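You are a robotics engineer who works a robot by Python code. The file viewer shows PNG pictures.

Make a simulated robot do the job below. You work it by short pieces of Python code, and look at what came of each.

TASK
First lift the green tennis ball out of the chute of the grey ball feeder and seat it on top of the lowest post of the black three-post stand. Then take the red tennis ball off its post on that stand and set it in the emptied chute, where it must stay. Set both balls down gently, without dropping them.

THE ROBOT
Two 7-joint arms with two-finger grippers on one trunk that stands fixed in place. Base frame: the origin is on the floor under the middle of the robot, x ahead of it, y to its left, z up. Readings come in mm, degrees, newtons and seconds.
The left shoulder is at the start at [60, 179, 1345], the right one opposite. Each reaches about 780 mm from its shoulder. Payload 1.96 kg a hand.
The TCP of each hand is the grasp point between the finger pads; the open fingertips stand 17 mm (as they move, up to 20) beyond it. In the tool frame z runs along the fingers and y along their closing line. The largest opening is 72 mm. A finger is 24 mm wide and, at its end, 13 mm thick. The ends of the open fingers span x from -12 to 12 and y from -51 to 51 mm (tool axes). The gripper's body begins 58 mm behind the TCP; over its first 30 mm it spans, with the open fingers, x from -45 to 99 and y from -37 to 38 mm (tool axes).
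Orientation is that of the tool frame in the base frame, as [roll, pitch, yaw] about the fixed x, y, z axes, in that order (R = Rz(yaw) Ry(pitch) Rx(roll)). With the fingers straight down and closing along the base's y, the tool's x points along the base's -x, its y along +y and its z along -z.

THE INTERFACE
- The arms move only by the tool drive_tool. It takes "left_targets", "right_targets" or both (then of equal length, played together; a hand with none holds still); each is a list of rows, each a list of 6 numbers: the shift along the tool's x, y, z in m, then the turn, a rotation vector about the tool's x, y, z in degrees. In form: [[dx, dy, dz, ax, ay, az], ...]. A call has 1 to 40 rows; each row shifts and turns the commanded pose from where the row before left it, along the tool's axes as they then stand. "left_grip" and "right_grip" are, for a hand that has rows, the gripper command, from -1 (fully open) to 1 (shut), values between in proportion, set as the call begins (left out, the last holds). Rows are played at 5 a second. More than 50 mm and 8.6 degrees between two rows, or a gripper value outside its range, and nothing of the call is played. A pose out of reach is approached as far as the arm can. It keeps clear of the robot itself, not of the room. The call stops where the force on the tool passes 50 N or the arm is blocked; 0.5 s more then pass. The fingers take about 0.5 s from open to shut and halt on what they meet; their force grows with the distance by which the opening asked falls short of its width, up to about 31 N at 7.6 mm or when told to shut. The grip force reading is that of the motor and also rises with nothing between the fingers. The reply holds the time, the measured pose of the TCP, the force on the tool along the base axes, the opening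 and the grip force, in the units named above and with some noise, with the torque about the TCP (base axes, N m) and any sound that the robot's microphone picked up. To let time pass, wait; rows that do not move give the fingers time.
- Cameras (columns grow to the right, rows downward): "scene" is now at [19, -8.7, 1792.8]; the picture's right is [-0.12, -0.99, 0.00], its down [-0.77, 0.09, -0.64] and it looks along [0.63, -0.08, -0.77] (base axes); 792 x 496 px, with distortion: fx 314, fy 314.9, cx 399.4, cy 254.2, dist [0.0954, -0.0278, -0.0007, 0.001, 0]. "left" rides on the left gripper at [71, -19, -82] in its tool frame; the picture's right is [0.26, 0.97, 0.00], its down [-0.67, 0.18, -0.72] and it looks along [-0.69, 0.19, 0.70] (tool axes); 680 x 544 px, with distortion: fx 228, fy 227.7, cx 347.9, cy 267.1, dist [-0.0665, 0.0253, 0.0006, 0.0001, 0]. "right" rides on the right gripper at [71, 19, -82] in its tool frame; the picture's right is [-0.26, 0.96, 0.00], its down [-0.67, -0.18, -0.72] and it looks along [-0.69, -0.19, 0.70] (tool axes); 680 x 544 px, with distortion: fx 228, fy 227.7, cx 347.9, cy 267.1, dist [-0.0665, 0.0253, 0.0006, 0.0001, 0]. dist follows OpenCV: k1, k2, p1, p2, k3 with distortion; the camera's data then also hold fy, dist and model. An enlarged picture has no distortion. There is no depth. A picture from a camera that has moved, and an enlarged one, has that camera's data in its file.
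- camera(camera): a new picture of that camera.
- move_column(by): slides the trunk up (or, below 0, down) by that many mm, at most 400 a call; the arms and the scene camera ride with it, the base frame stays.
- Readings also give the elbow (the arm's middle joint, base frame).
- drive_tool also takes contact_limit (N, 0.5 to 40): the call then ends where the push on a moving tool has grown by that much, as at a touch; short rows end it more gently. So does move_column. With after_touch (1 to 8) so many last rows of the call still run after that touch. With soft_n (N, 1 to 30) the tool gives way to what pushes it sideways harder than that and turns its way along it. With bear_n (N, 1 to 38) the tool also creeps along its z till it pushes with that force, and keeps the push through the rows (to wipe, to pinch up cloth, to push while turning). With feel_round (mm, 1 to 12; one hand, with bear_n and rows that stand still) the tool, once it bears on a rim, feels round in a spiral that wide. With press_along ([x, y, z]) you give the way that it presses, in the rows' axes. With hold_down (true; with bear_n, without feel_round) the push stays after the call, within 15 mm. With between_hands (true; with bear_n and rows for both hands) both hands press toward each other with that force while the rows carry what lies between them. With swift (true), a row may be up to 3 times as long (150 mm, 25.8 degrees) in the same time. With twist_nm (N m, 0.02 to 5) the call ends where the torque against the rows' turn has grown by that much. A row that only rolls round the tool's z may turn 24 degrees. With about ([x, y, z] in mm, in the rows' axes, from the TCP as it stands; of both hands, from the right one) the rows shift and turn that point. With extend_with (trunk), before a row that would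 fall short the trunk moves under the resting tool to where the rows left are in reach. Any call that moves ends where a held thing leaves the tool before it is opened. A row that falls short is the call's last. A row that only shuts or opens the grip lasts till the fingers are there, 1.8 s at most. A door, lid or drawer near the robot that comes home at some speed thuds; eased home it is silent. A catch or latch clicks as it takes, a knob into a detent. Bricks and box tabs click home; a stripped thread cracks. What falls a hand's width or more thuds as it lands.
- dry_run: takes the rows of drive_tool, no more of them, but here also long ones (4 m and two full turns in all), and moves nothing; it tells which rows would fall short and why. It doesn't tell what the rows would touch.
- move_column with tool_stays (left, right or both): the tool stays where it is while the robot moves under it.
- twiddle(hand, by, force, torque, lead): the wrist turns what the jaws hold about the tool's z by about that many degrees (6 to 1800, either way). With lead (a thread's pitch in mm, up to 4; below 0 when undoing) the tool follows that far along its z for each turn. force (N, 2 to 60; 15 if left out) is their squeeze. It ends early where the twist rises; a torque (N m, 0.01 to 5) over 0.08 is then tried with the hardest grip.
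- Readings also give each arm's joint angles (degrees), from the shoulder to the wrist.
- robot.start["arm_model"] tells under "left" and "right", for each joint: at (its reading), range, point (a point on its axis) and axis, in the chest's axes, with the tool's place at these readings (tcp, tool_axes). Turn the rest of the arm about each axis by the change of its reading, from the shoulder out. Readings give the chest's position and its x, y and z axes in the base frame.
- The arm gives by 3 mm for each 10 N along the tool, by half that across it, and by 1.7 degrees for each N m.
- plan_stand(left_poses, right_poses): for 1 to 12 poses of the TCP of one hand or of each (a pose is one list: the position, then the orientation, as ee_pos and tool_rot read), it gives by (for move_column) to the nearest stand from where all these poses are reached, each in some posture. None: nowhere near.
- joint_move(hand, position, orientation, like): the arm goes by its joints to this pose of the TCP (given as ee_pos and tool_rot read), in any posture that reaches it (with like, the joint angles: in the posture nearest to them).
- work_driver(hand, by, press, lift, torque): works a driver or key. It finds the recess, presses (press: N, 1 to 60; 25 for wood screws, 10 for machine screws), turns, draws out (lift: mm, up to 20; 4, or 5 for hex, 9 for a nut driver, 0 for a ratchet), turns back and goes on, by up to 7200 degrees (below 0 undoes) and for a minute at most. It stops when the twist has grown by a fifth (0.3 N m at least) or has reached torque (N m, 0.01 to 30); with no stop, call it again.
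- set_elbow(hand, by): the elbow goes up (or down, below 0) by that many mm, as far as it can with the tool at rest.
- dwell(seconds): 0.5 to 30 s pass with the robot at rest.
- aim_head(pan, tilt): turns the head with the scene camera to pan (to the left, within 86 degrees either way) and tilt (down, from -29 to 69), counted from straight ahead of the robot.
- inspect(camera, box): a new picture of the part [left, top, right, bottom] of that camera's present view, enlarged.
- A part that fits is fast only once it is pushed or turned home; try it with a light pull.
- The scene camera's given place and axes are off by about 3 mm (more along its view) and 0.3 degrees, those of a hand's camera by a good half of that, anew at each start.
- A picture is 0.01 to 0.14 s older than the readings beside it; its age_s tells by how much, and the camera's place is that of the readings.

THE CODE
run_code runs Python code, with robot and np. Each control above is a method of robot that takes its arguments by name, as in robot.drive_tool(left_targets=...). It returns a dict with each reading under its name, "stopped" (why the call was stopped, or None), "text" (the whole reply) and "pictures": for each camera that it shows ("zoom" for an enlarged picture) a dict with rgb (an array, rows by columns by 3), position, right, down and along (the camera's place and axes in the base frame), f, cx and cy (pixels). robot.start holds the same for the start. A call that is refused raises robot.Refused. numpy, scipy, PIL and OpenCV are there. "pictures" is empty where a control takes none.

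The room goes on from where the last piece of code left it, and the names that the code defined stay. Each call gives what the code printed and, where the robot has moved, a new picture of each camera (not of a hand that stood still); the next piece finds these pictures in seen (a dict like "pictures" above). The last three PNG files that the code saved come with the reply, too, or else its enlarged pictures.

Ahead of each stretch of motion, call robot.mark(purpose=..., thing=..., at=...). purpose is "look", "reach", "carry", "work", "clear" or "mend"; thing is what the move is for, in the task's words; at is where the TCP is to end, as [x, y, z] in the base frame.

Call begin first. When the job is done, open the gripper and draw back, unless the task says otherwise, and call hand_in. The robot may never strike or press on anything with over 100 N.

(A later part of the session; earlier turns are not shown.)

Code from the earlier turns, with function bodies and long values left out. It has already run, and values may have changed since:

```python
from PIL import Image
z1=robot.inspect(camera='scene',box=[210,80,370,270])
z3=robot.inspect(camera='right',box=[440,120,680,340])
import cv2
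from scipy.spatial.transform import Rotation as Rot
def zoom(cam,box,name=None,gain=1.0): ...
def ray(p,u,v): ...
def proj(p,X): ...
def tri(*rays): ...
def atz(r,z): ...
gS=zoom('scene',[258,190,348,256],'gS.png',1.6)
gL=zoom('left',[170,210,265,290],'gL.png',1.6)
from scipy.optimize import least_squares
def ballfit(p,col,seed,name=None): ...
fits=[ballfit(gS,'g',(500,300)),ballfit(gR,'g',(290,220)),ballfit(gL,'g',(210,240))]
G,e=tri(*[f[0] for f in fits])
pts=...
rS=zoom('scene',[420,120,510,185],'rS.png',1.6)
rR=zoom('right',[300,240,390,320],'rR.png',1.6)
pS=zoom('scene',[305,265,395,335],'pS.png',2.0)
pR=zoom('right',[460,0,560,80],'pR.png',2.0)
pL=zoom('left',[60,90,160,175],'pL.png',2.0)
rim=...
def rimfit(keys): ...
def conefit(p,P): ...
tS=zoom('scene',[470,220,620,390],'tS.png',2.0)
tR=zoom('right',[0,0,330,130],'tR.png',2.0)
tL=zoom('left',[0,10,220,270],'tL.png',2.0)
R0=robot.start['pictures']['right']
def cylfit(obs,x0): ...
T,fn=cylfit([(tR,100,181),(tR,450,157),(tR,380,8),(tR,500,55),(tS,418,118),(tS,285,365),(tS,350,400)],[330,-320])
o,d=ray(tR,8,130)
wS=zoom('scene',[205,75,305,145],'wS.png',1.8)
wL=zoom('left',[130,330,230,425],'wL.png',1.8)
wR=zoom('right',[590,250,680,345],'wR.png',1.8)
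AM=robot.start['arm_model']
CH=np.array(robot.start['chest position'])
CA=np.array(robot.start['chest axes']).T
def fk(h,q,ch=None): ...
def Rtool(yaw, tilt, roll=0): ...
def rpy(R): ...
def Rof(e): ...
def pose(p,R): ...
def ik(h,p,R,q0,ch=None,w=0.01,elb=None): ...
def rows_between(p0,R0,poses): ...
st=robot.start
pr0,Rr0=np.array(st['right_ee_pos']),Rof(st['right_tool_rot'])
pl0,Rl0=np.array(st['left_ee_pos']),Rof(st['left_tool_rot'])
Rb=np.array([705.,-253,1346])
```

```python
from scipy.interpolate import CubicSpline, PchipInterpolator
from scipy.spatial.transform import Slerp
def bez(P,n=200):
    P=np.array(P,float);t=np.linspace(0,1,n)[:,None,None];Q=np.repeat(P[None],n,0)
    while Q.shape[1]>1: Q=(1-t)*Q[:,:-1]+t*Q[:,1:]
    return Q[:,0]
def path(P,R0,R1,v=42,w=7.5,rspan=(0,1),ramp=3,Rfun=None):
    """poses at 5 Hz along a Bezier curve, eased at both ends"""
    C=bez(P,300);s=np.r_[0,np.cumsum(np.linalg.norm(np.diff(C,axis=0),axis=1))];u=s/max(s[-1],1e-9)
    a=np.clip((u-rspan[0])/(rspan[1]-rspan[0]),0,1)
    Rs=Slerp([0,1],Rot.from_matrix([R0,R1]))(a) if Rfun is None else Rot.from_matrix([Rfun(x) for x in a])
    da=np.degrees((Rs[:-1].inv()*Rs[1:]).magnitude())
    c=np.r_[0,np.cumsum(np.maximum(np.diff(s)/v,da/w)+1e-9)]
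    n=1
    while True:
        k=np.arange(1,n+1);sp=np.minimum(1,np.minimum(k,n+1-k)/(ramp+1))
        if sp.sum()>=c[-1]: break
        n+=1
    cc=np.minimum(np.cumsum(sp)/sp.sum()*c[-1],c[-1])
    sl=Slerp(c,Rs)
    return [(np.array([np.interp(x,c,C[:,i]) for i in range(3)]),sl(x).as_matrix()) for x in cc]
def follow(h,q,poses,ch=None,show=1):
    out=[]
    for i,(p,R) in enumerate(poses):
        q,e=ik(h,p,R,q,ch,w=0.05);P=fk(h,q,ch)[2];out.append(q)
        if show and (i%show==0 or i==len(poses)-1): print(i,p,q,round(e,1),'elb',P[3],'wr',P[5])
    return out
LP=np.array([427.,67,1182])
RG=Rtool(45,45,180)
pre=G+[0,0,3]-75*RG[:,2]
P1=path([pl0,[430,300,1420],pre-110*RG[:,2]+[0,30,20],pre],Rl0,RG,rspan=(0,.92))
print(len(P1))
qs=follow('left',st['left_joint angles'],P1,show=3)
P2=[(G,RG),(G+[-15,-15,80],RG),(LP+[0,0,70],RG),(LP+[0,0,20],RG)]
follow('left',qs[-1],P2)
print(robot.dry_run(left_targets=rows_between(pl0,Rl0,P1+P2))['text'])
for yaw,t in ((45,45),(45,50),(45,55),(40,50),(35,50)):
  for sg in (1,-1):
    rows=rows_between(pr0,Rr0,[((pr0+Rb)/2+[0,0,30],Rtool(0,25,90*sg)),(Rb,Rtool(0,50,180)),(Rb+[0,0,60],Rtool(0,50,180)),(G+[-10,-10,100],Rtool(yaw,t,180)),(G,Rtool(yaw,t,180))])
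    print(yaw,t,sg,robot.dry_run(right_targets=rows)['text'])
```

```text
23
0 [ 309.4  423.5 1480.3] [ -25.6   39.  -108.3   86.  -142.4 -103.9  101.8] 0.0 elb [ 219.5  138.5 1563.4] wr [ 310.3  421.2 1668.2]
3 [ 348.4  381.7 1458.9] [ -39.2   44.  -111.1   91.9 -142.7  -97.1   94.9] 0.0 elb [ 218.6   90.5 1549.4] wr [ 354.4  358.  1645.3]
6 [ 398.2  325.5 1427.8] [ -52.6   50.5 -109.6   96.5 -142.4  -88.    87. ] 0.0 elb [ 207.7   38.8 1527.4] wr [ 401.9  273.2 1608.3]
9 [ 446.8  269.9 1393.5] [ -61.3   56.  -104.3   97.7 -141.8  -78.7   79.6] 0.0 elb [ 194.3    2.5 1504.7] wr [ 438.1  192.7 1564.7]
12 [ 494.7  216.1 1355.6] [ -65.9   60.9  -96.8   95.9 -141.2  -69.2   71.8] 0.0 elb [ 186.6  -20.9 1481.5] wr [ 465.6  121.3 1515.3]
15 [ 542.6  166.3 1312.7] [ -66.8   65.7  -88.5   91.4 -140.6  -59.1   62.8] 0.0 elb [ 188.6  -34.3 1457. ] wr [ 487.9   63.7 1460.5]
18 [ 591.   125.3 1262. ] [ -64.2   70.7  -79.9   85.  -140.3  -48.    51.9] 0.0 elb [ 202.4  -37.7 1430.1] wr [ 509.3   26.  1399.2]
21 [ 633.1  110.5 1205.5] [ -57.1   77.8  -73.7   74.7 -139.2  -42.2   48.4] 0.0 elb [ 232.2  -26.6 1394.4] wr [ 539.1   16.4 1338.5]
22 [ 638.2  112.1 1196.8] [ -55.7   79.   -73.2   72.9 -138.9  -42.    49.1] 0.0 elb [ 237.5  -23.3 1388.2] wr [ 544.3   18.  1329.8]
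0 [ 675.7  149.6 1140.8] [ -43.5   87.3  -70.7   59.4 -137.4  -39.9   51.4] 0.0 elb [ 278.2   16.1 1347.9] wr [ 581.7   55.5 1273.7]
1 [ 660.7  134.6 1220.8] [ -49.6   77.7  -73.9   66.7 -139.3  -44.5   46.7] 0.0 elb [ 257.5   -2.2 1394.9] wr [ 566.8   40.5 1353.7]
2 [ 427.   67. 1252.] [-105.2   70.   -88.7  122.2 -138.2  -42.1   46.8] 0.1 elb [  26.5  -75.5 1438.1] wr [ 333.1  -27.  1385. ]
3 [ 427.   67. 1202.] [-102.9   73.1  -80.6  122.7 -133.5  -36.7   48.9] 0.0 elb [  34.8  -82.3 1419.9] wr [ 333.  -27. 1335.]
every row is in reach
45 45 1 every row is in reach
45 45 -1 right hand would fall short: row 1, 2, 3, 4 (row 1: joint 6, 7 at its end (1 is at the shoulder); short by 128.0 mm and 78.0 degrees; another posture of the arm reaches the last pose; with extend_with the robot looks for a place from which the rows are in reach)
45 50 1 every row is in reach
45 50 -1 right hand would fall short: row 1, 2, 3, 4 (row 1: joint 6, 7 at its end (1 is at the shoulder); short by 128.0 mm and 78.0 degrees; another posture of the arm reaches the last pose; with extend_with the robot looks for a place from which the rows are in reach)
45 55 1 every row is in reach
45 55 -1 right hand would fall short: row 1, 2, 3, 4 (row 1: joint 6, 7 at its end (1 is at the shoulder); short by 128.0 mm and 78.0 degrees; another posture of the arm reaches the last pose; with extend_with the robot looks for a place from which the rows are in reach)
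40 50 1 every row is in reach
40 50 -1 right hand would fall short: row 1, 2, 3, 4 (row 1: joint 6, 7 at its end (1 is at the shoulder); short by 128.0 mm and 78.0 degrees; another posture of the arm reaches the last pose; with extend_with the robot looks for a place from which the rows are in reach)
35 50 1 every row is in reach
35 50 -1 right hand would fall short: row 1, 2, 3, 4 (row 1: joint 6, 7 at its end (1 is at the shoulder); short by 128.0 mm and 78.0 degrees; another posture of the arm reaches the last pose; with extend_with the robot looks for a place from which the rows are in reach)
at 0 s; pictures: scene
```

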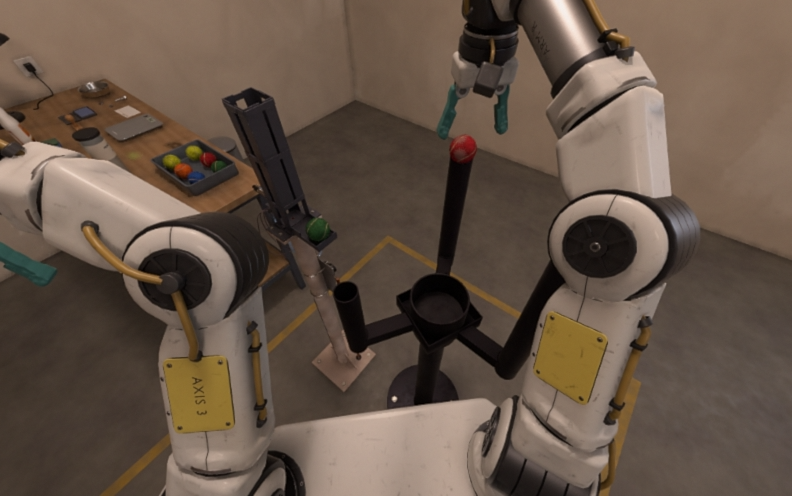

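```python
def swivel(h,q,ch=None):
    P=fk(h,q,ch)[2];a=P[5]-P[1];a/=np.linalg.norm(a);e=P[3]-P[1];e-=a*(e@a)
    up=np.array([0,0,1.])-a*a[2];up/=np.linalg.norm(up);lf=np.cross(up,a)
    return np.degrees(np.arctan2(e@lf,e@up))   # 0 up, +90 to the left
def iks(h,p,R,q0,sw,ch=None):
    lo,hi=np.array(AM[h]['range']).T
    q0=np.clip(np.array(q0,float),lo+.5,hi-.5)
    def f(q):
        t,Rt,P,_=fk(h,q,ch)
        return np.r_[t-p,300*Rot.from_matrix(Rt.T@R).as_rotvec(),0.3*((swivel(h,q,ch)-sw+180)%360-180),0.002*(q-q0)]
    s=least_squares(f,q0,bounds=(lo,hi),max_nfev=100)
    return s.x,np.linalg.norm(s.fun[:6])
print('start swivel',swivel('left',st['left_joint angles']),swivel('right',st['right_joint angles']))
for nm,p,R in (('pre',pre,RG),('G',G,RG),('post',LP+[0,0,20],RG),('post2',LP+[0,0,20],Rtool(-10,35,180))):
    q=qs[-1]
    for sw in (-60,-30,0,30,60,90,120):
        q,e=iks('left',p,R,q,sw);P=fk('left',q)[2];print(nm,sw,q,round(e,1),P[3],P[5])
for nm,p,R in (('red',Rb,Rtool(0,50,180)),('red',Rb,Rtool(-15,50,180)),('G',G,Rtool(45,48,180))):
    q=np.array([34,60,63,50,154,-60,10.])
    for sw in (-30,0,30,60):
        q,e=iks('right',p,R,q,sw);P=fk('right',q)[2];print(nm,sw,q,round(e,1),P[3],P[5])
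```

```text
start swivel -53.60226763747481 -33.29335592122173
pre -60 [ -53.3   73.1  -64.8   72.9 -152.8  -38.8   56.2] 0.0 [ 241.6  -13.4 1411.2] [ 544.3   18.  1329.7]
pre -30 [ -50.9   68.8  -58.1   73.  -164.   -37.2   62.4] 0.5 [ 245.5   -3.3 1427.4] [ 544.2   18.4 1329.9]
pre 0 [ -50.8   68.6  -58.    73.1 -164.   -37.2   62.3] 1.1 [ 245.5   -3.  1427.9] [ 544.1   18.8 1330.2]
pre 30 [ -50.8   68.5  -57.9   73.2 -164.   -37.1   62.2] 1.8 [ 245.6   -2.7 1428.5] [ 544.1   19.3 1330.5]
pre 60 [ -50.7   68.4  -57.8   73.2 -164.   -37.    62.1] 2.4 [ 245.6   -2.4 1429. ] [ 544.    19.8 1330.7]
pre 90 [ -50.7   68.2  -57.6   73.3 -164.   -36.9   61.9] 3.1 [ 245.6   -2.1 1429.6] [ 543.9   20.2 1331. ]
pre 120 [ -50.6   68.1  -57.5   73.4 -164.   -36.8   61.8] 3.8 [ 245.7   -1.8 1430.1] [ 543.9   20.7 1331.3]
G -60 [ -40.9   81.5  -60.2   59.4 -154.   -36.7   58.9] 0.0 [ 283.3   24.9 1369.6] [ 581.8   55.5 1273.7]
G -30 [ -38.8   78.4  -54.    59.5 -164.   -35.5   63.7] 0.5 [ 286.5   31.9 1381.2] [ 581.7   55.9 1274. ]
G 0 [ -38.8   78.2  -53.8   59.6 -164.   -35.4   63.5] 1.3 [ 286.5   32.1 1381.8] [ 581.6   56.4 1274.3]
G 30 [ -38.8   78.1  -53.7   59.7 -164.   -35.3   63.4] 2.0 [ 286.5   32.3 1382.5] [ 581.5   56.9 1274.6]
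G 60 [ -38.7   77.9  -53.5   59.9 -164.   -35.2   63.2] 2.7 [ 286.6   32.5 1383.1] [ 581.3   57.3 1275. ]
G 90 [ -38.7   77.8  -53.4   60.  -164.   -35.1   63.1] 3.4 [ 286.6   32.7 1383.7] [ 581.2   57.8 1275.3]
G 120 [ -38.6   77.6  -53.2   60.1 -164.   -35.    62.9] 4.1 [ 286.6   32.9 1384.4] [ 581.1   58.3 1275.6]
post -60 [-100.7   63.3  -75.7  122.7 -150.   -31.2   61.3] 0.0 [  47.1  -68.3 1460.3] [ 333.   -27.  1334.9]
post -30 [ -98.5   56.6  -71.7  122.8 -164.   -28.8   72.5] 0.4 [  58.2  -55.  1486.3] [ 333.1  -26.7 1335.1]
post 0 [ -98.4   56.5  -71.7  122.8 -164.   -28.7   72.4] 1.0 [  58.5  -54.7 1486.8] [ 333.2  -26.4 1335.3]
post 30 [ -98.3   56.3  -71.7  122.8 -164.   -28.6   72.3] 1.6 [  58.8  -54.3 1487.3] [ 333.2  -26.  1335.5]
post 60 [ -98.3   56.2  -71.6  122.9 -164.   -28.6   72.2] 2.2 [  59.   -54.  1487.9] [ 333.3  -25.6 1335.7]
post 90 [ -98.2   56.1  -71.6  122.9 -164.   -28.5   72.2] 2.8 [  59.3  -53.7 1488.4] [ 333.4  -25.2 1335.9]
post 120 [ -98.2   55.9  -71.6  123.  -164.   -28.4   72.1] 3.4 [  59.6  -53.4 1488.9] [ 333.5  -24.8 1336.1]
post2 -60 [-96.   60.3 -84.9 137.8 -71.9 -45.5 -67.6] 0.0 [  69.4  -59.8 1477.6] [ 320.9   85.8 1356.1]
post2 -30 [-88.1  31.6 -72.4 137.8 -75.3 -20.3 -81.1] 0.0 [  97.8   29.5 1571.1] [ 320.9   85.8 1356.1]
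post2 0 [ -49.    12.5  -30.2  137.8    3.2   -3.1 -172. ] 0.2 [ 130.3  124.2 1603.9] [ 320.9   86.  1356. ]
post2 30 [ -47.7   12.3  -29.1  137.8    2.9   -3.1 -172. ] 1.0 [ 130.8  125.6 1604. ] [ 321.1   86.8 1356. ]
post2 60 [ -46.5   12.2  -28.   137.9    2.7   -3.2 -172. ] 1.9 [ 131.3  127.  1604.2] [ 321.3   87.6 1356.1]
post2 90 [ -45.2   12.   -26.8  137.9    2.4   -3.2 -172. ] 2.8 [ 131.8  128.3 1604.3] [ 321.6   88.4 1356.1]
post2 120 [ -43.9   11.9  -25.7  137.9    2.1   -3.2 -172. ] 3.6 [ 132.3  129.7 1604.4] [ 321.8   89.2 1356.2]
red -30 [ 33.1  46.2  42.4  68.8 137.3 -26.5  15.9] 0.0 [ 250.4 -275.1 1515.1] [ 561.  -253.  1466.9]
red 0 [ 22.5  41.4  23.1  68.8 164.  -22.7   0.2] 0.5 [ 252.  -243.3 1528.1] [ 560.9 -252.6 1466.8]
red 30 [ 22.1  41.3  22.7  69.  164.  -22.6   0.5] 1.4 [ 252.  -242.3 1528.4] [ 560.8 -251.8 1466.7]
red 60 [ 21.8  41.2  22.2  69.1 164.  -22.5   0.7] 2.3 [ 251.9 -241.4 1528.8] [ 560.6 -250.9 1466.6]
red -30 [ 28.7  46.4  42.2  68.5 113.1 -34.7  49.4] 0.0 [ 257.7 -260.4 1514.5] [ 565.9 -215.7 1466.8]
red 0 [  4.2  39.8   0.   68.5 159.1 -23.7  26.3] 0.0 [ 258.5 -193.1 1532. ] [ 565.9 -215.7 1466.9]
red 30 [  1.6  39.8  -4.2  68.6 164.  -23.2  23.4] 0.8 [ 258.9 -186.4 1532. ] [ 565.8 -215.  1466.6]
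red 60 [  1.2  39.8  -4.6  68.7 164.  -23.   23.7] 1.7 [ 258.9 -185.4 1532.1] [ 565.6 -214.3 1466.2]
G -30 [-11.8  80.   34.3  40.4 164.  -20.4 -26.6] 0.2 [ 320.9 -104.2 1365.3] [ 576.9   50.8 1266.6]
G 0 [-11.9  79.7  33.8  40.9 164.  -20.1 -26.1] 1.3 [ 320.8 -103.9 1366.7] [ 576.    51.5 1266.9]
G 30 [-12.   79.4  33.4  41.3 164.  -19.8 -25.6] 2.5 [ 320.6 -103.6 1368.1] [ 575.2   52.1 1267.2]
G 60 [-12.1  79.1  32.9  41.8 164.  -19.5 -25.1] 3.7 [ 320.4 -103.3 1369.4] [ 574.3   52.8 1267.4]
at 0 s; pictures: none, as the robot has not moved
```

```python
TP=np.array([300.,-334,1465]);RP=np.array([706.,-253.5,1327])
def cyl_d(X,c,r,zb=900):
    h=np.linalg.norm(X[:,:2]-c[:2],axis=1)-r;v=X[:,2]-c[2]
    return np.where(v>0,np.hypot(np.maximum(h,0),v),h)
def tower_d(X):
    a=np.array([.707,.707,0]);b=np.array([-.707,.707,0]);Y=X-[758,231,0]
    d=np.stack([np.abs(Y@a)-40,np.abs(Y@b)-40,X[:,2]-1470],1)
    return np.linalg.norm(np.maximum(d,0),axis=1)
def clear(h,q,ch=None,green=False):
    t,R,P,A=fk(h,q,ch)
    pts=[];rad=[]
    for a,b,r in ((P[1],P[3],58),(P[2],P[2]+150*(P[2]-P[1])/np.linalg.norm(P[2]-P[1]),50),(P[3],P[4],58),(P[4],P[5],45),(P[5],t-90*R[:,2],48)):
        for s in np.linspace(0,1,12): pts.append(a+(b-a)*s);rad.append(r)
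    for x in (-45,0,50,99):
        for y in (-45,0,45):
            for z in (-58,-95): pts.append(t+R@[x,y,z]);rad.append(0)
    for y in (-43,43):
        for z in (5,-20,-45): pts.append(t+R@[0,y,z]);rad.append(13)
    X=np.array(pts);rad=np.array(rad)
    lo=cyl_d(X,LP,30)
    if green: lo=np.minimum(lo,np.linalg.norm(X-LP-[0,0,20],axis=1)-33)
    return {k:int((v-rad).min()) for k,v in dict(tall=cyl_d(X,TP,30),low=lo,red=cyl_d(X,RP+[0,0,50],33),tower=tower_d(X)).items()}
RG=Rtool(38,48,180)
pre=G+[0,0,2]-75*RG[:,2]
qR0=np.array(st['right_joint angles'])
P1=path([pr0,[490,-70,1460],pre-100*RG[:,2],pre],Rr0,RG,rspan=(0,.92))
qs=follow('right',qR0,P1,show=0)
for i in range(0,len(qs),3): print(i,P1[i][0],qs[i],round(swivel('right',qs[i])),clear('right',qs[i]))
print(len(P1),qs[-1],swivel('right',qs[-1]))
qpre,e=iks('right',pre,RG,qs[-1],-35);print('qpre',qpre,e)
for s in np.linspace(0,1,9):
    q=qR0+(qpre-qR0)*s;print(fk('right',q)[0],round(swivel('right',q)),clear('right',q))
qg,e=ik('right',G,RG,qpre);print(qg,e,clear('right',qg,green=True))
RL=Rtool(10,25,180);RR=Rtool(-35,50,180)
P2=[(G,RG),(G+[-10,-10,70],RG),(LP+[0,0,75],RL),(LP+[0,0,20],RL),(LP+[-20,0,120],RL),(Rb-75*RR[:,2],RR),(Rb,RR),(Rb+[0,0,60],RR),(G+[-5,-5,70],RG),(G,RG)]
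q2=follow('right',qpre,P2,show=0)
for q in q2: print(q,round(swivel('right',q)),clear('right',q))
d=robot.dry_run(right_targets=rows_between(pr0,Rr0,P1+P2));print(d.keys(),d['text'])
print(robot.plan_stand(right_poses=[pose(G,RG)])['text'])
```

```text
0 [ 454.2 -168.4 1551.7] [  33.5   26.4   62.6   50.3  155.2 -114.5 -162.9] -34 {'tall': 107, 'low': 385, 'red': 267, 'tower': 419}
3 [ 468.2 -133.6 1516.4] [  33.4   27.4   61.5   57.   162.9 -106.5 -144.1] -32 {'tall': 102, 'low': 348, 'red': 250, 'tower': 374}
6 [ 488.5  -90.1 1467.3] [  37.9   33.    70.6   66.8  164.   -92.7 -118.4] -39 {'tall': 81, 'low': 301, 'red': 230, 'tower': 322}
9 [ 510.1  -48.8 1416.8] [ 39.5  37.9  73.6  76.4 164.  -75.4 -96.3] -42 {'tall': 60, 'low': 232, 'red': 205, 'tower': 278}
12 [ 533.2   -9.1 1365.8] [ 37.1  40.9  70.4  84.6 164.  -55.9 -76.3] -42 {'tall': 44, 'low': 169, 'red': 189, 'tower': 240}
15 [ 558.    29.3 1314.4] [ 29.1  42.5  61.2  89.7 164.  -35.7 -56.1] -38 {'tall': 42, 'low': 122, 'red': 197, 'tower': 197}
18 [ 585.    66.2 1263.2] [ 13.7  43.9  45.   89.8 164.  -17.1 -32.6] -30 {'tall': 62, 'low': 102, 'red': 224, 'tower': 163}
21 [ 615.4  100.7 1214.1] [ -6.7  49.   24.3  82.2 164.   -5.7  -7.3] -18 {'tall': 109, 'low': 80, 'red': 253, 'tower': 124}
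24 [ -9.7  55.5  22.9  74.3 163.3  -6.8  -7.1] -18.743627092994085
qpre [  0.7  61.   40.9  74.3 111.4 -13.4  31.9] 0.0005597421066348752
[ 449.8 -172.7 1557.4] -33 {'tall': 110, 'low': 385, 'red': 273, 'tower': 426}
[ 505.6 -164.  1514.6] -34 {'tall': 94, 'low': 363, 'red': 217, 'tower': 369}
[ 556.3 -148.8 1470.5] -35 {'tall': 79, 'low': 347, 'red': 161, 'tower': 326}
[ 599.9 -125.3 1425.5] -35 {'tall': 66, 'low': 287, 'red': 127, 'tower': 259}
[ 634.6  -92.7 1379.8] -36 {'tall': 58, 'low': 250, 'red': 124, 'tower': 202}
[ 657.8  -50.5 1333.6] -36 {'tall': 55, 'low': 219, 'red': 124, 'tower': 161}
[ 666.8    0.  1286.7] -35 {'tall': 59, 'low': 185, 'red': 159, 'tower': 134}
[ 658.8   56.6 1239.6] -35 {'tall': 67, 'low': 131, 'red': 207, 'tower': 115}
[ 631.8  115.2 1192.9] -35 {'tall': 77, 'low': 81, 'red': 250, 'tower': 103}
[ -7.4  82.8  50.2  44.2 116.8 -21.6  11. ] 0.006190925405017539 {'tall': 104, 'low': 57, 'red': 249, 'tower': 47}
[ -7.3  82.8  50.1  44.3 116.7 -21.6  11.1] -50 {'tall': 104, 'low': 84, 'red': 249, 'tower': 47}
[ -2.2  70.9  50.7  56.  117.4 -24.4  15.7] -47 {'tall': 85, 'low': 124, 'red': 245, 'tower': 61}
[  2.9  21.5  47.2 113.5 131.9 -38.2  64.6] -16 {'tall': 147, 'low': 58, 'red': 321, 'tower': 243}
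[ -4.1  28.1  39.4 115.5 119.3 -32.8  76.5] -17 {'tall': 139, 'low': 7, 'red': 321, 'tower': 243}
[  6.   12.   50.7 114.2 145.1 -41.5  55.5] -10 {'tall': 169, 'low': 103, 'red': 333, 'tower': 261}
[ 10.2  33.   22.8  73.  119.3 -48.9  71.1] -13 {'tall': 91, 'low': 330, 'red': 26, 'tower': 334}
[ 10.4  46.6  21.1  59.6 117.6 -46.   67.6] -16 {'tall': 51, 'low': 335, 'red': -3, 'tower': 336}
[ 10.7  45.8  24.6  50.5 121.9 -53.4  58.1] -18 {'tall': 54, 'low': 359, 'red': 14, 'tower': 340}
[ -4.1  72.2  50.1  52.3 120.3 -25.2  12.7] -47 {'tall': 92, 'low': 129, 'red': 248, 'tower': 54}
[ -7.8  82.3  48.6  44.2 119.  -21.1  10.2] -49 {'tall': 106, 'low': 85, 'red': 251, 'tower': 47}
dict_keys(['stopped', 'text', 'every row is in reach', 'pictures']) every row is in reach
by: None
at 0 s; pictures: scene
```

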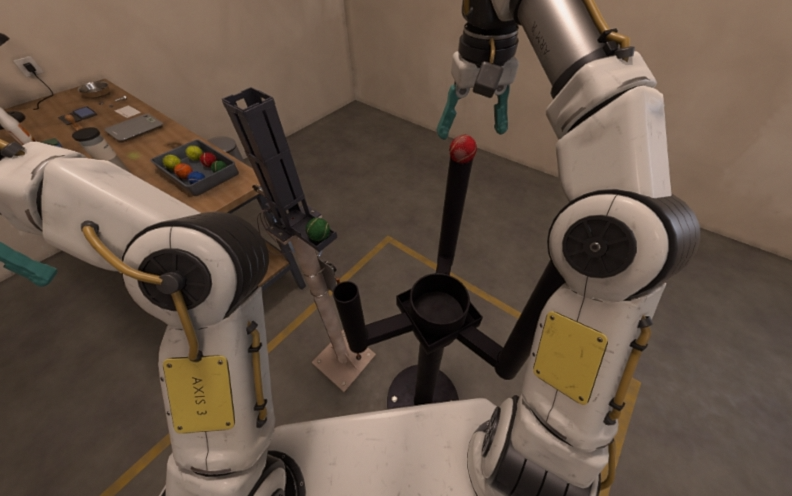

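```python
hd=np.array([np.cos(np.radians(28)),np.sin(np.radians(28)),0])
ok=[]
for m in (8,14,20):
    t=robot.dry_run(right_targets=rows_between(pr0,Rr0,P1+[(G+m*hd,RG)]))['text'];print(m,t);ok.append('every row' in t)
pre=G+[0,0,2]-65*RG[:,2]
qpre,e=iks('right',pre,RG,qs[-1],-32);print(qpre,e)
print([clear('right',qR0+(qpre-qR0)*s)['tall'] for s in np.linspace(0,1,9)])
assert ok[0]
robot.mark(purpose='reach',thing='green tennis ball',at=[float(x) for x in G])
r=robot.joint_move(hand='right',position=[float(x) for x in pre],orientation=[float(x) for x in rpy(RG)],like=[float(x) for x in qpre])
print(pre,rpy(RG));print(r['text'])
```

```text
8 every row is in reach
14 every row is in reach
20 every row is in reach
[ -2.5  61.8  36.9  71.2 120.1 -12.   25.4] 0.0005021109261426787
[110, 93, 78, 67, 60, 59, 66, 75, 88]
[ 637.7  119.8 1186.3] [180. -48.  38.]
t: 4.1
left_ee_pos: [303.7, 429.5, 1482.3]
left_tool_rot: [-179.9, 0.0, 179.9]
left_wrist_force: [-0.1, -0.1, -0.6]
left_torque: [0.01, 0.0, 0.03]
left_opening: 72.1
left_finger_force: 0.1
left_joint angles: [-24.3, 38.2, -108.6, 85.5, -142.6, -105.0, 102.2]
left_elbow: [219.6, 140.1, 1564.8]
right_ee_pos: [636.6, 119.3, 1187.4]
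right_tool_rot: [-179.7, -48.0, 37.9]
right_wrist_force: [-0.4, -0.7, 0.2]
right_torque: [0.01, -0.01, 0.02]
right_opening: 72.2
right_finger_force: 0.1
right_joint angles: [-1.7, 61.0, 37.5, 72.6, 117.9, -11.8, 27.7]
right_elbow: [310.5, -147.4, 1452.9]
trunk travel left (down, up): [-890.0, 100.0]
chest position: [2.3, 0.8, 1345.6]
chest axes: [[1.0, 0.0, -0.0021], [0.0, 1.0, -0.0009], [0.0021, 0.0009, 1.0]]
head pan, tilt: [-7.0, 50.4]
at 4 s; pictures: scene, right
```

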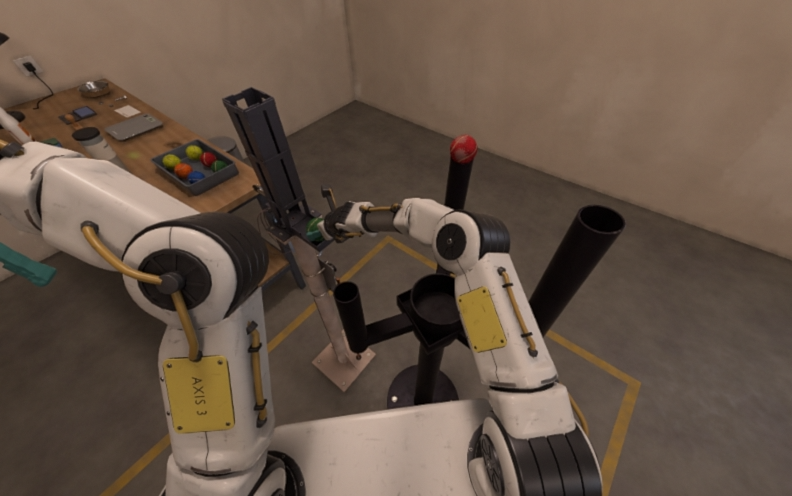

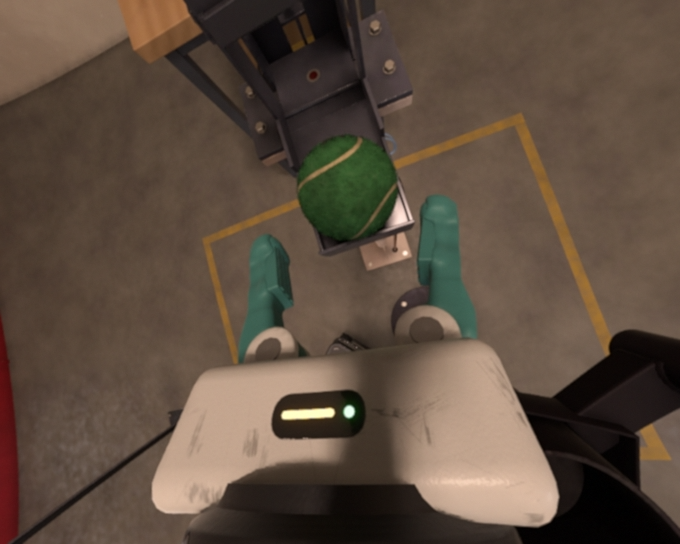

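```python
def state(r,h='right'): return np.array(r[h+'_ee_pos']),Rof(r[h+'_tool_rot'])
p,R=state(r)
h1=zoom('right',[230,110,480,330])
u,v=proj(h1,G)[0]
fb=ballfit(h1,'g',(int(u),int(v)),'fit.png')
print('ang',np.degrees(fb[1]))
for rad in (32.5,33.2,34):
    X=fb[0][0]+fb[0][1]*rad/np.sin(fb[1]);print(rad,X,R.T@(X-p))
X,e=tri(fb[0],fits[1][0],fits[2][0],fits[0][0]);print(X,e,R.T@(X-p),np.sin(fb[1])*np.linalg.norm(X-fb[0][0]))
print('cam in tool',R.T@(h1['position']-p))
im=(np.clip((h1['rgb']/255.)**(1/1.5),0,1)*255).astype(np.uint8).copy()
for y in (-36,36):
    P=[p+R@[x,y,z] for x,z in ((-12,-17),(-12,17),(12,17),(12,-17))]
    cv2.polylines(im,[proj(h1,P).round().astype(np.int32)],True,(255,255,0),1)
cv2.polylines(im,[proj(h1,[p+R@[0,0,z] for z in (-20,65)]).round().astype(np.int32)],False,(255,0,0),1)
Image.fromarray(im).resize((1360,1090),Image.BICUBIC).save('ov.png')
l1=zoom('left',[60,130,280,300],'l1.png',1.5)
```

```text
ang 11.960537161642483
32.5 [ 672.5  147.9 1150.6] [ 3.3 -0.2 58.7]
33.2 [ 673.2  149.  1147.5] [ 1.9 -0.6 61.7]
34 [ 674.   150.3 1143.9] [ 0.2 -1.1 65.2]
[ 675.   149.9 1141.5] [1.3, 1.2, 3.1, 4.3] [-1.3 -0.2 67.2] 34.48495501979811
cam in tool [ 71.7  18.8 -81.2]
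at 4 s; pictures: fit.png, ov.png, l1.png
```

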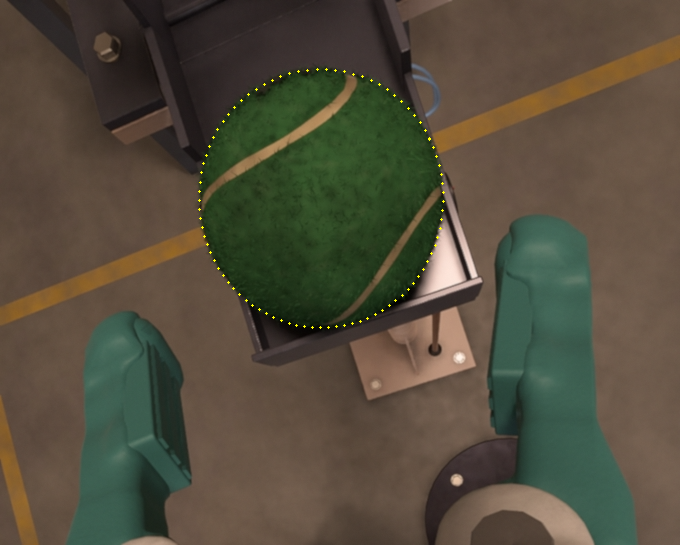

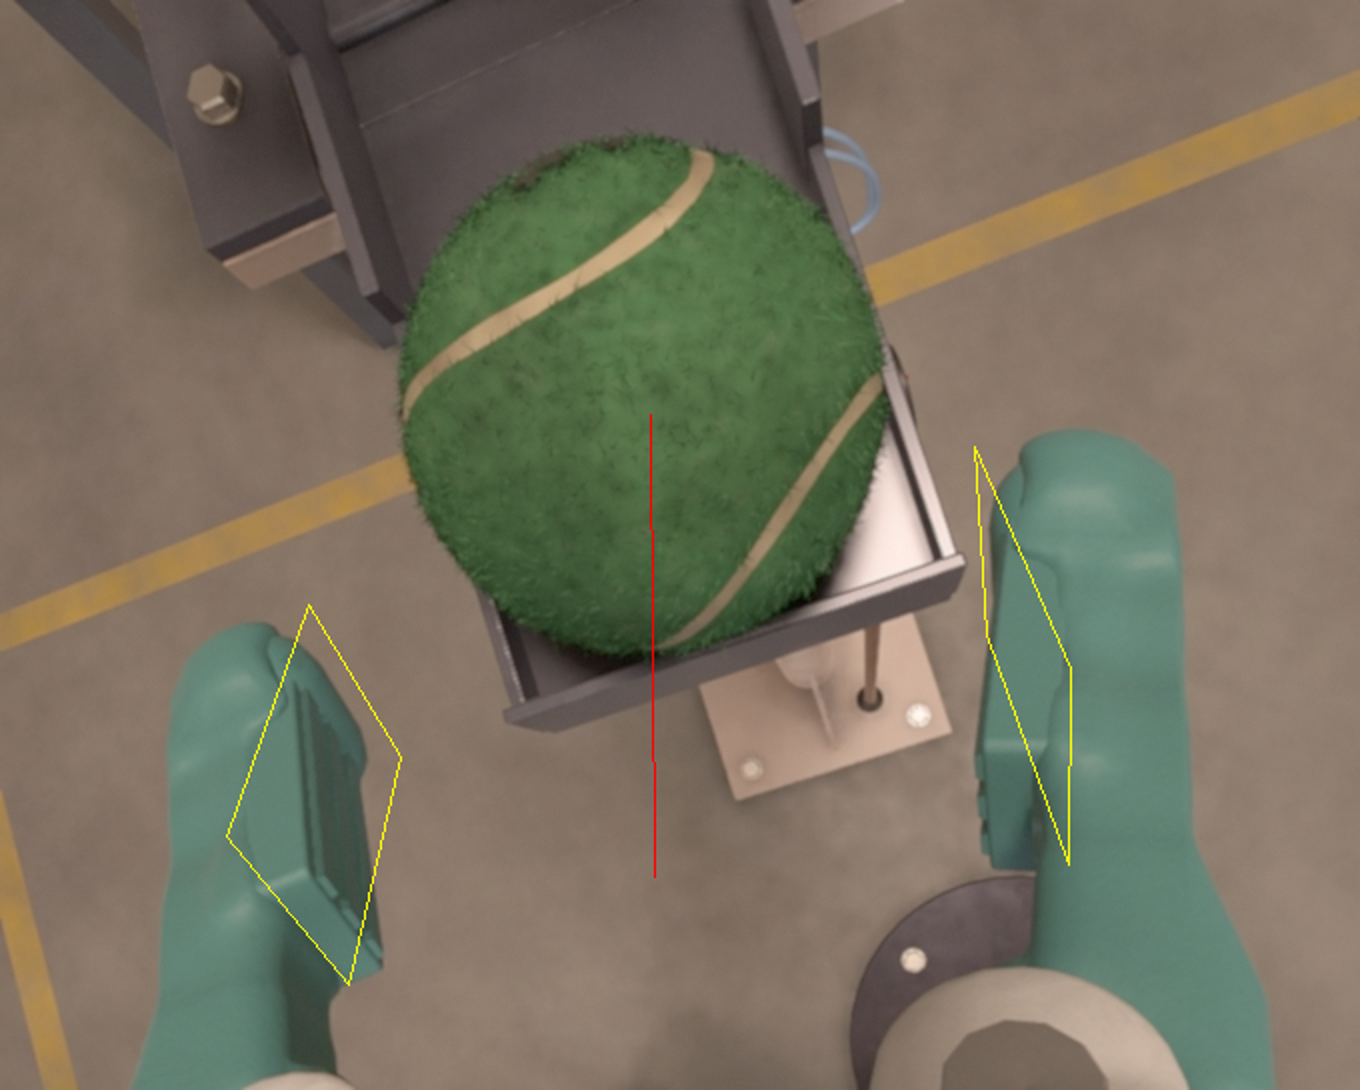

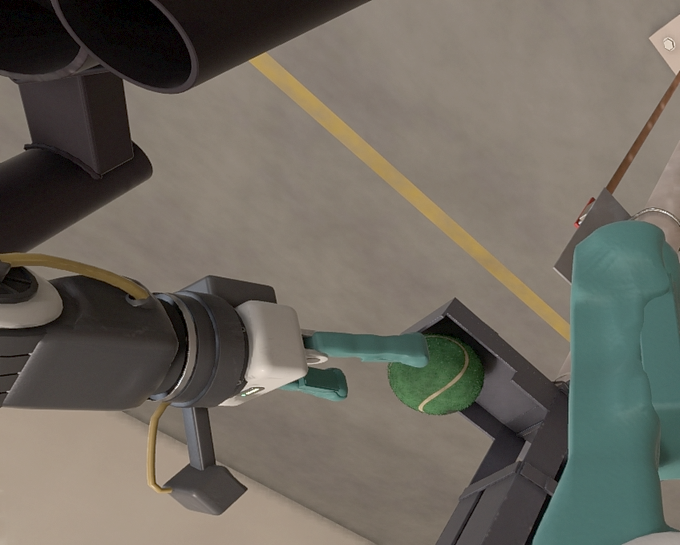

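```python
def padcal(a,b):
    def f(x):
        return np.r_[proj(h1,p+R@[x[0],x[1]-36,x[2]])[0]-np.array(a)/2,proj(h1,p+R@[x[0],x[1]+36,x[2]])[0]-np.array(b)/2]
    s=least_squares(f,[0,0,0]);return s.x,s.fun
print(padcal((318,876),(976,752)));print(padcal((383,960),(983,850)))
a=zoom('right',[240,225,320,320],'fa.png',1.5);b=zoom('right',[395,190,475,295],'fb.png',1.5)
# chute corners
for nm,uv,o in (('end_far_top',(964/2,558/2),pts['end_far_top']),('end_near_top',(505/2,716/2),pts['end_near_top'])):
    print(nm,tri(ray(h1,*uv),*[ray(*x) for x in o]))
print('low wall top',tri(ray(h1,392/2,322/2),ray(gS,377,346),ray(gL,406,251)))
print('high wall top',tri(ray(h1,366/2,295/2),ray(gS,372,322),ray(gL,398,270)))
tt=zoom('scene',[555,185,645,250],'tt.png',2)
```

```text
(array([-9.5, -5.3, -3.3]), array([-0.1, -0.3,  0. ,  0.2]))
(array([-26. ,  -5.3,  -2.9]), array([-0.4, -2.1,  0.3,  1.9]))
end_far_top (array([ 680.2,  101.4, 1121. ]), [0.3, 3.4, 1.8, 3.4])
end_near_top (array([ 627. ,  154.6, 1122.3]), [2.2, 4.7, 0.9, 3.4])
low wall top (array([ 676. ,  202.5, 1121.2]), [3.2, 5.4, 2.8])
high wall top (array([ 676.8,  202.4, 1131.9]), [3.1, 5.4, 3.1])
at 4 s; pictures: fa.png, fb.png, tt.png
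```

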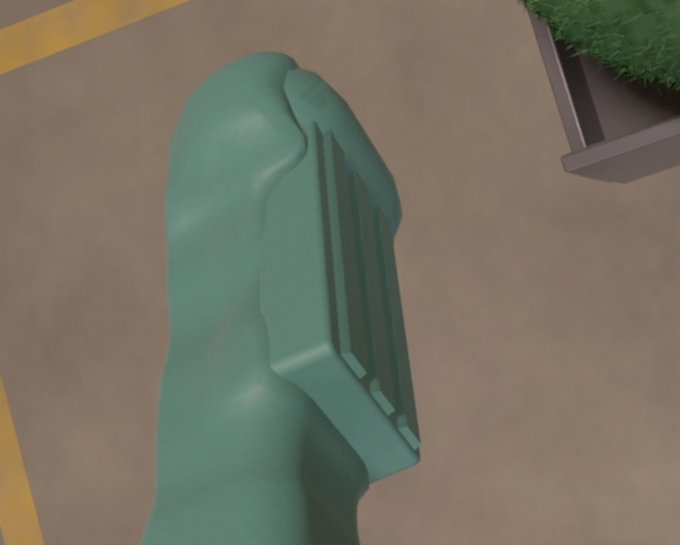

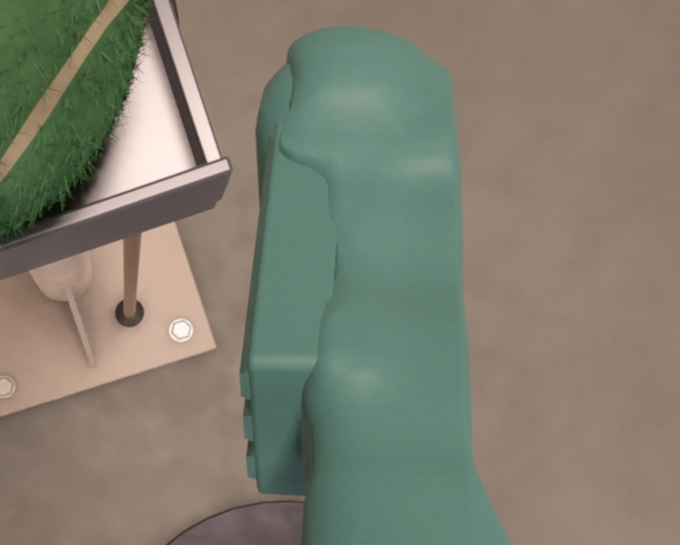

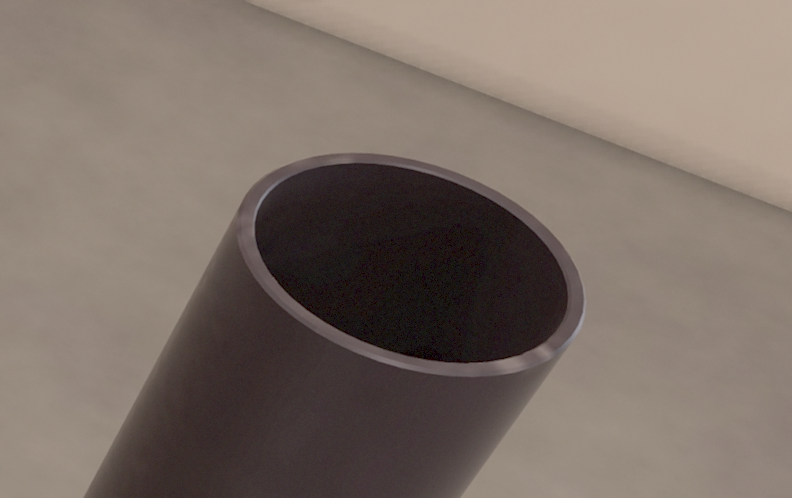

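```python
def f(x):
    w,g,z,y0,g2,z2=x
    return np.r_[proj(a,p+R@[w,y0-g,z])[0]-[332,347],proj(a,p+R@[-w,y0-g,z])[0]-[420,460],proj(b,p+R@[w,y0+g,z])[0]-[250,360],proj(b,p+R@[-w,y0+g,z])[0]-[258,491],
      proj(a,p+R@[w,y0-g2,z2])[0]-[314,122],proj(b,p+R@[w,y0+g2,z2])[0]-[279,130]]
s=least_squares(f,[8,33,-15,0,36,10]);print(s.x,s.fun)
rim['T']=(tt,[(237,230),(250,186),(300,158),(350,152),(430,165),(510,197),(570,250),(585,305),(565,347),(520,372),(470,376),(390,366),(310,331),(255,277)])
def f(x): return [np.linalg.norm(atz(ray(tt,u,v),x[2])[:2]-x[:2])-29.4 for u,v in rim['T'][1]]
print('tall top',least_squares(f,TP).x)
l2=zoom('left',[140,220,215,275],'l2.png',1.5)
l3=zoom('scene',[0,200,100,300],'l3.png',1.5)
```

```text
[  7.7  29.2 -19.1  -0.4  37.7   9. ] [ 0.1 -0.7  0.2  0.6 -0.4  0.9  0.9 -0.8  0.3  3.5 -1.2 -3.4]
tall top [ 305.7 -322.  1479.5]
at 4 s; pictures: l2.png, l3.png
```

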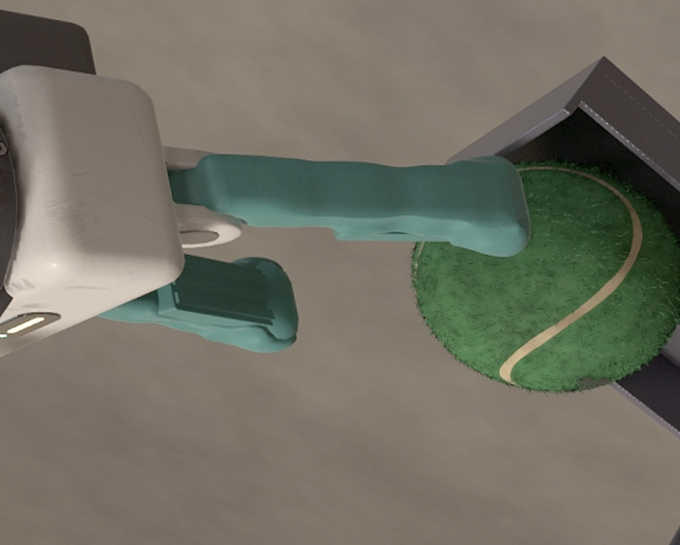

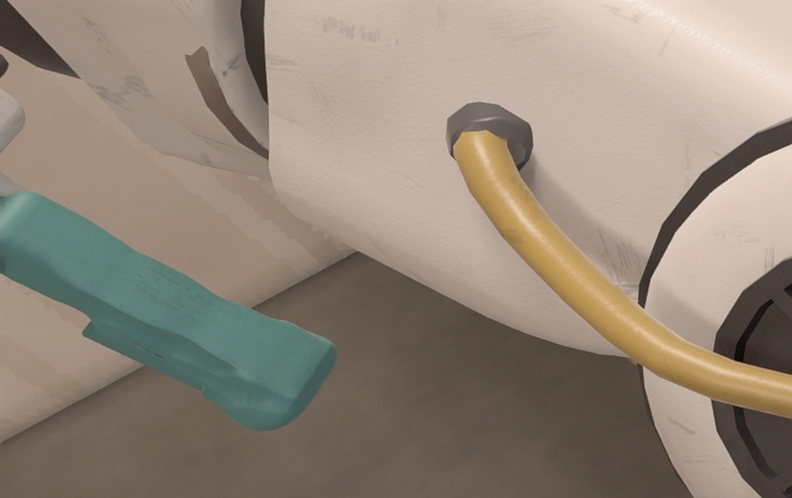

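```python
TP=np.array([304.,-326,1480])
def brief(r):
    print('t',r['t'],'stopped',r['stopped'])
    for l in r['text'].split('\n'):
        if not l.startswith(('left_','chest axes','head','t:')): print('  ',l)
    print('   swivel',round(swivel('right',r['right_joint angles'])),clear('right',r['right_joint angles'],r['chest position']))
p,R=state(r);r_pre=r
tg=p+R@[0,-0.5,60]
robot.mark(purpose='reach',thing='green tennis ball',at=[float(x) for x in tg])
fr=np.array([6,11,13,12,9,6,3])/60
r=robot.drive_tool(right_targets=[[0,-0.0005*k,0.060*k,0,0,0] for k in fr]);brief(r);print(tg)
r_in=r
if r['stopped'] is None and np.linalg.norm(r['right_wrist_force'])<5 and np.linalg.norm(state(r)[0]-tg)<3.5:
    r=robot.drive_tool(right_targets=[[0]*6],right_grip=-0.72);brief(r)
r_grasp=r
```

```text
t 5.8 stopped None
   right_ee_pos: [671.9, 149.0, 1145.8]
   right_tool_rot: [-179.7, -48.0, 37.9]
   right_wrist_force: [-0.8, -0.1, 0.6]
   right_torque: [-0.02, -0.02, 0.01]
   right_opening: 72.2
   right_finger_force: 0.0
   right_joint angles: [-6.5, 78.5, 45.9, 49.7, 119.2, -19.3, 13.8]
   right_elbow: [326.3, -122.2, 1377.1]
   right joints allow a turn about the tool's z of: [180.0, -190.0]
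   trunk travel left (down, up): [-890.0, 100.0]
   chest position: [2.5, 1.0, 1345.7]
   swivel -45 {'tall': 94, 'low': 89, 'red': 249, 'tower': 53}
[ 671.3  147.3 1147.3]
t 6.7 stopped None
   right_ee_pos: [672.5, 148.0, 1145.0]
   right_tool_rot: [-179.7, -47.9, 37.8]
   right_wrist_force: [0.2, -0.1, -0.5]
   right_mean force: [-0.18, -0.13, 0.0]
   right_torque: [0.02, 0.01, -0.01]
   right_opening: 63.1
   right_finger_force: 2.5
   right_joint angles: [-6.5, 78.7, 46.0, 49.5, 119.2, -19.4, 13.7]
   right_elbow: [323.1, -120.6, 1371.7]
   right joints allow a turn about the tool's z of: [180.0, -190.0]
   trunk travel left (down, up): [-890.0, 100.0]
   chest position: [2.7, 1.0, 1345.6]
   swivel -45 {'tall': 94, 'low': 89, 'red': 249, 'tower': 53}
at 7 s; pictures: scene, right
```

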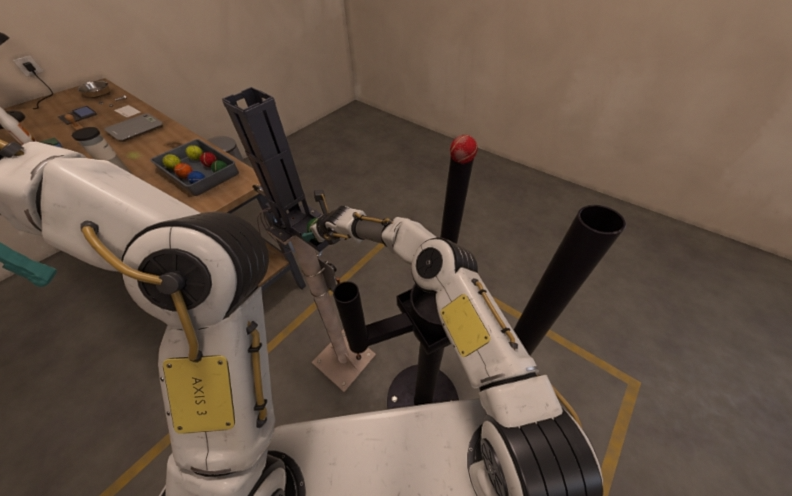

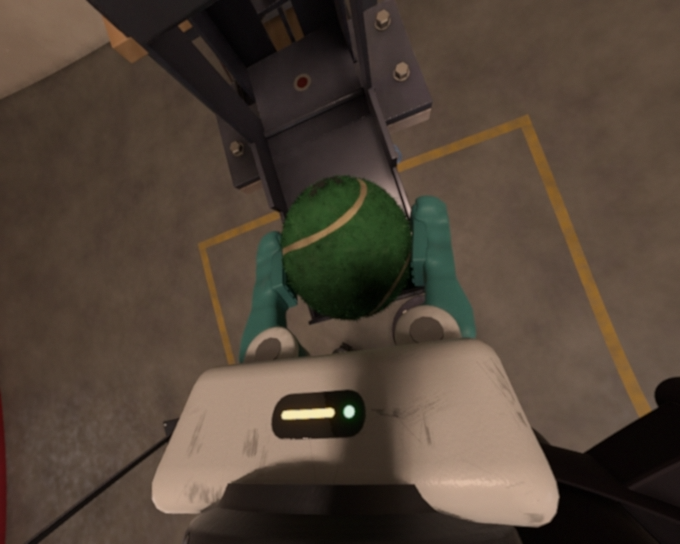

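```python
r=robot.drive_tool(right_targets=[[0]*6],right_grip=-0.57);brief(r)
r_grasp=r
p,R=state(r)
h2=zoom('right',[230,140,480,360])
u,v=proj(h2,G)[0]
fb2=ballfit(h2,'g',(int(u),int(v)),'fit.png')
for rad in (33.2,34):
    X=fb2[0][0]+fb2[0][1]*rad/np.sin(fb2[1]);print(rad,X,R.T@(X-p))
l2=zoom('left',[160,210,245,280],'l2.png',1.5)
```

```text
t 8.3 stopped None
   right_ee_pos: [672.2, 147.5, 1145.3]
   right_tool_rot: [179.7, -48.1, 38.2]
   right_wrist_force: [0.0, -0.7, 0.4]
   right_mean force: [0.0, -0.13, -0.02]
   right_torque: [-0.05, -0.01, 0.01]
   right_opening: 57.9
   right_finger_force: 3.7
   right_joint angles: [-6.6, 78.3, 45.4, 49.9, 118.8, -19.1, 14.3]
   right_elbow: [325.9, -122.8, 1376.9]
   right joints allow a turn about the tool's z of: [180.0, -190.0]
   trunk travel left (down, up): [-890.0, 100.0]
   chest position: [2.6, 0.9, 1345.7]
   swivel -45 {'tall': 94, 'low': 89, 'red': 249, 'tower': 53}
33.2 [ 664.5  135.9 1169.2] [  8.9   4.5 -25.8]
34 [ 664.3  136.1 1167.2] [  7.4   4.2 -24.5]
at 8 s; pictures: scene, right, fit.png, l2.png
```

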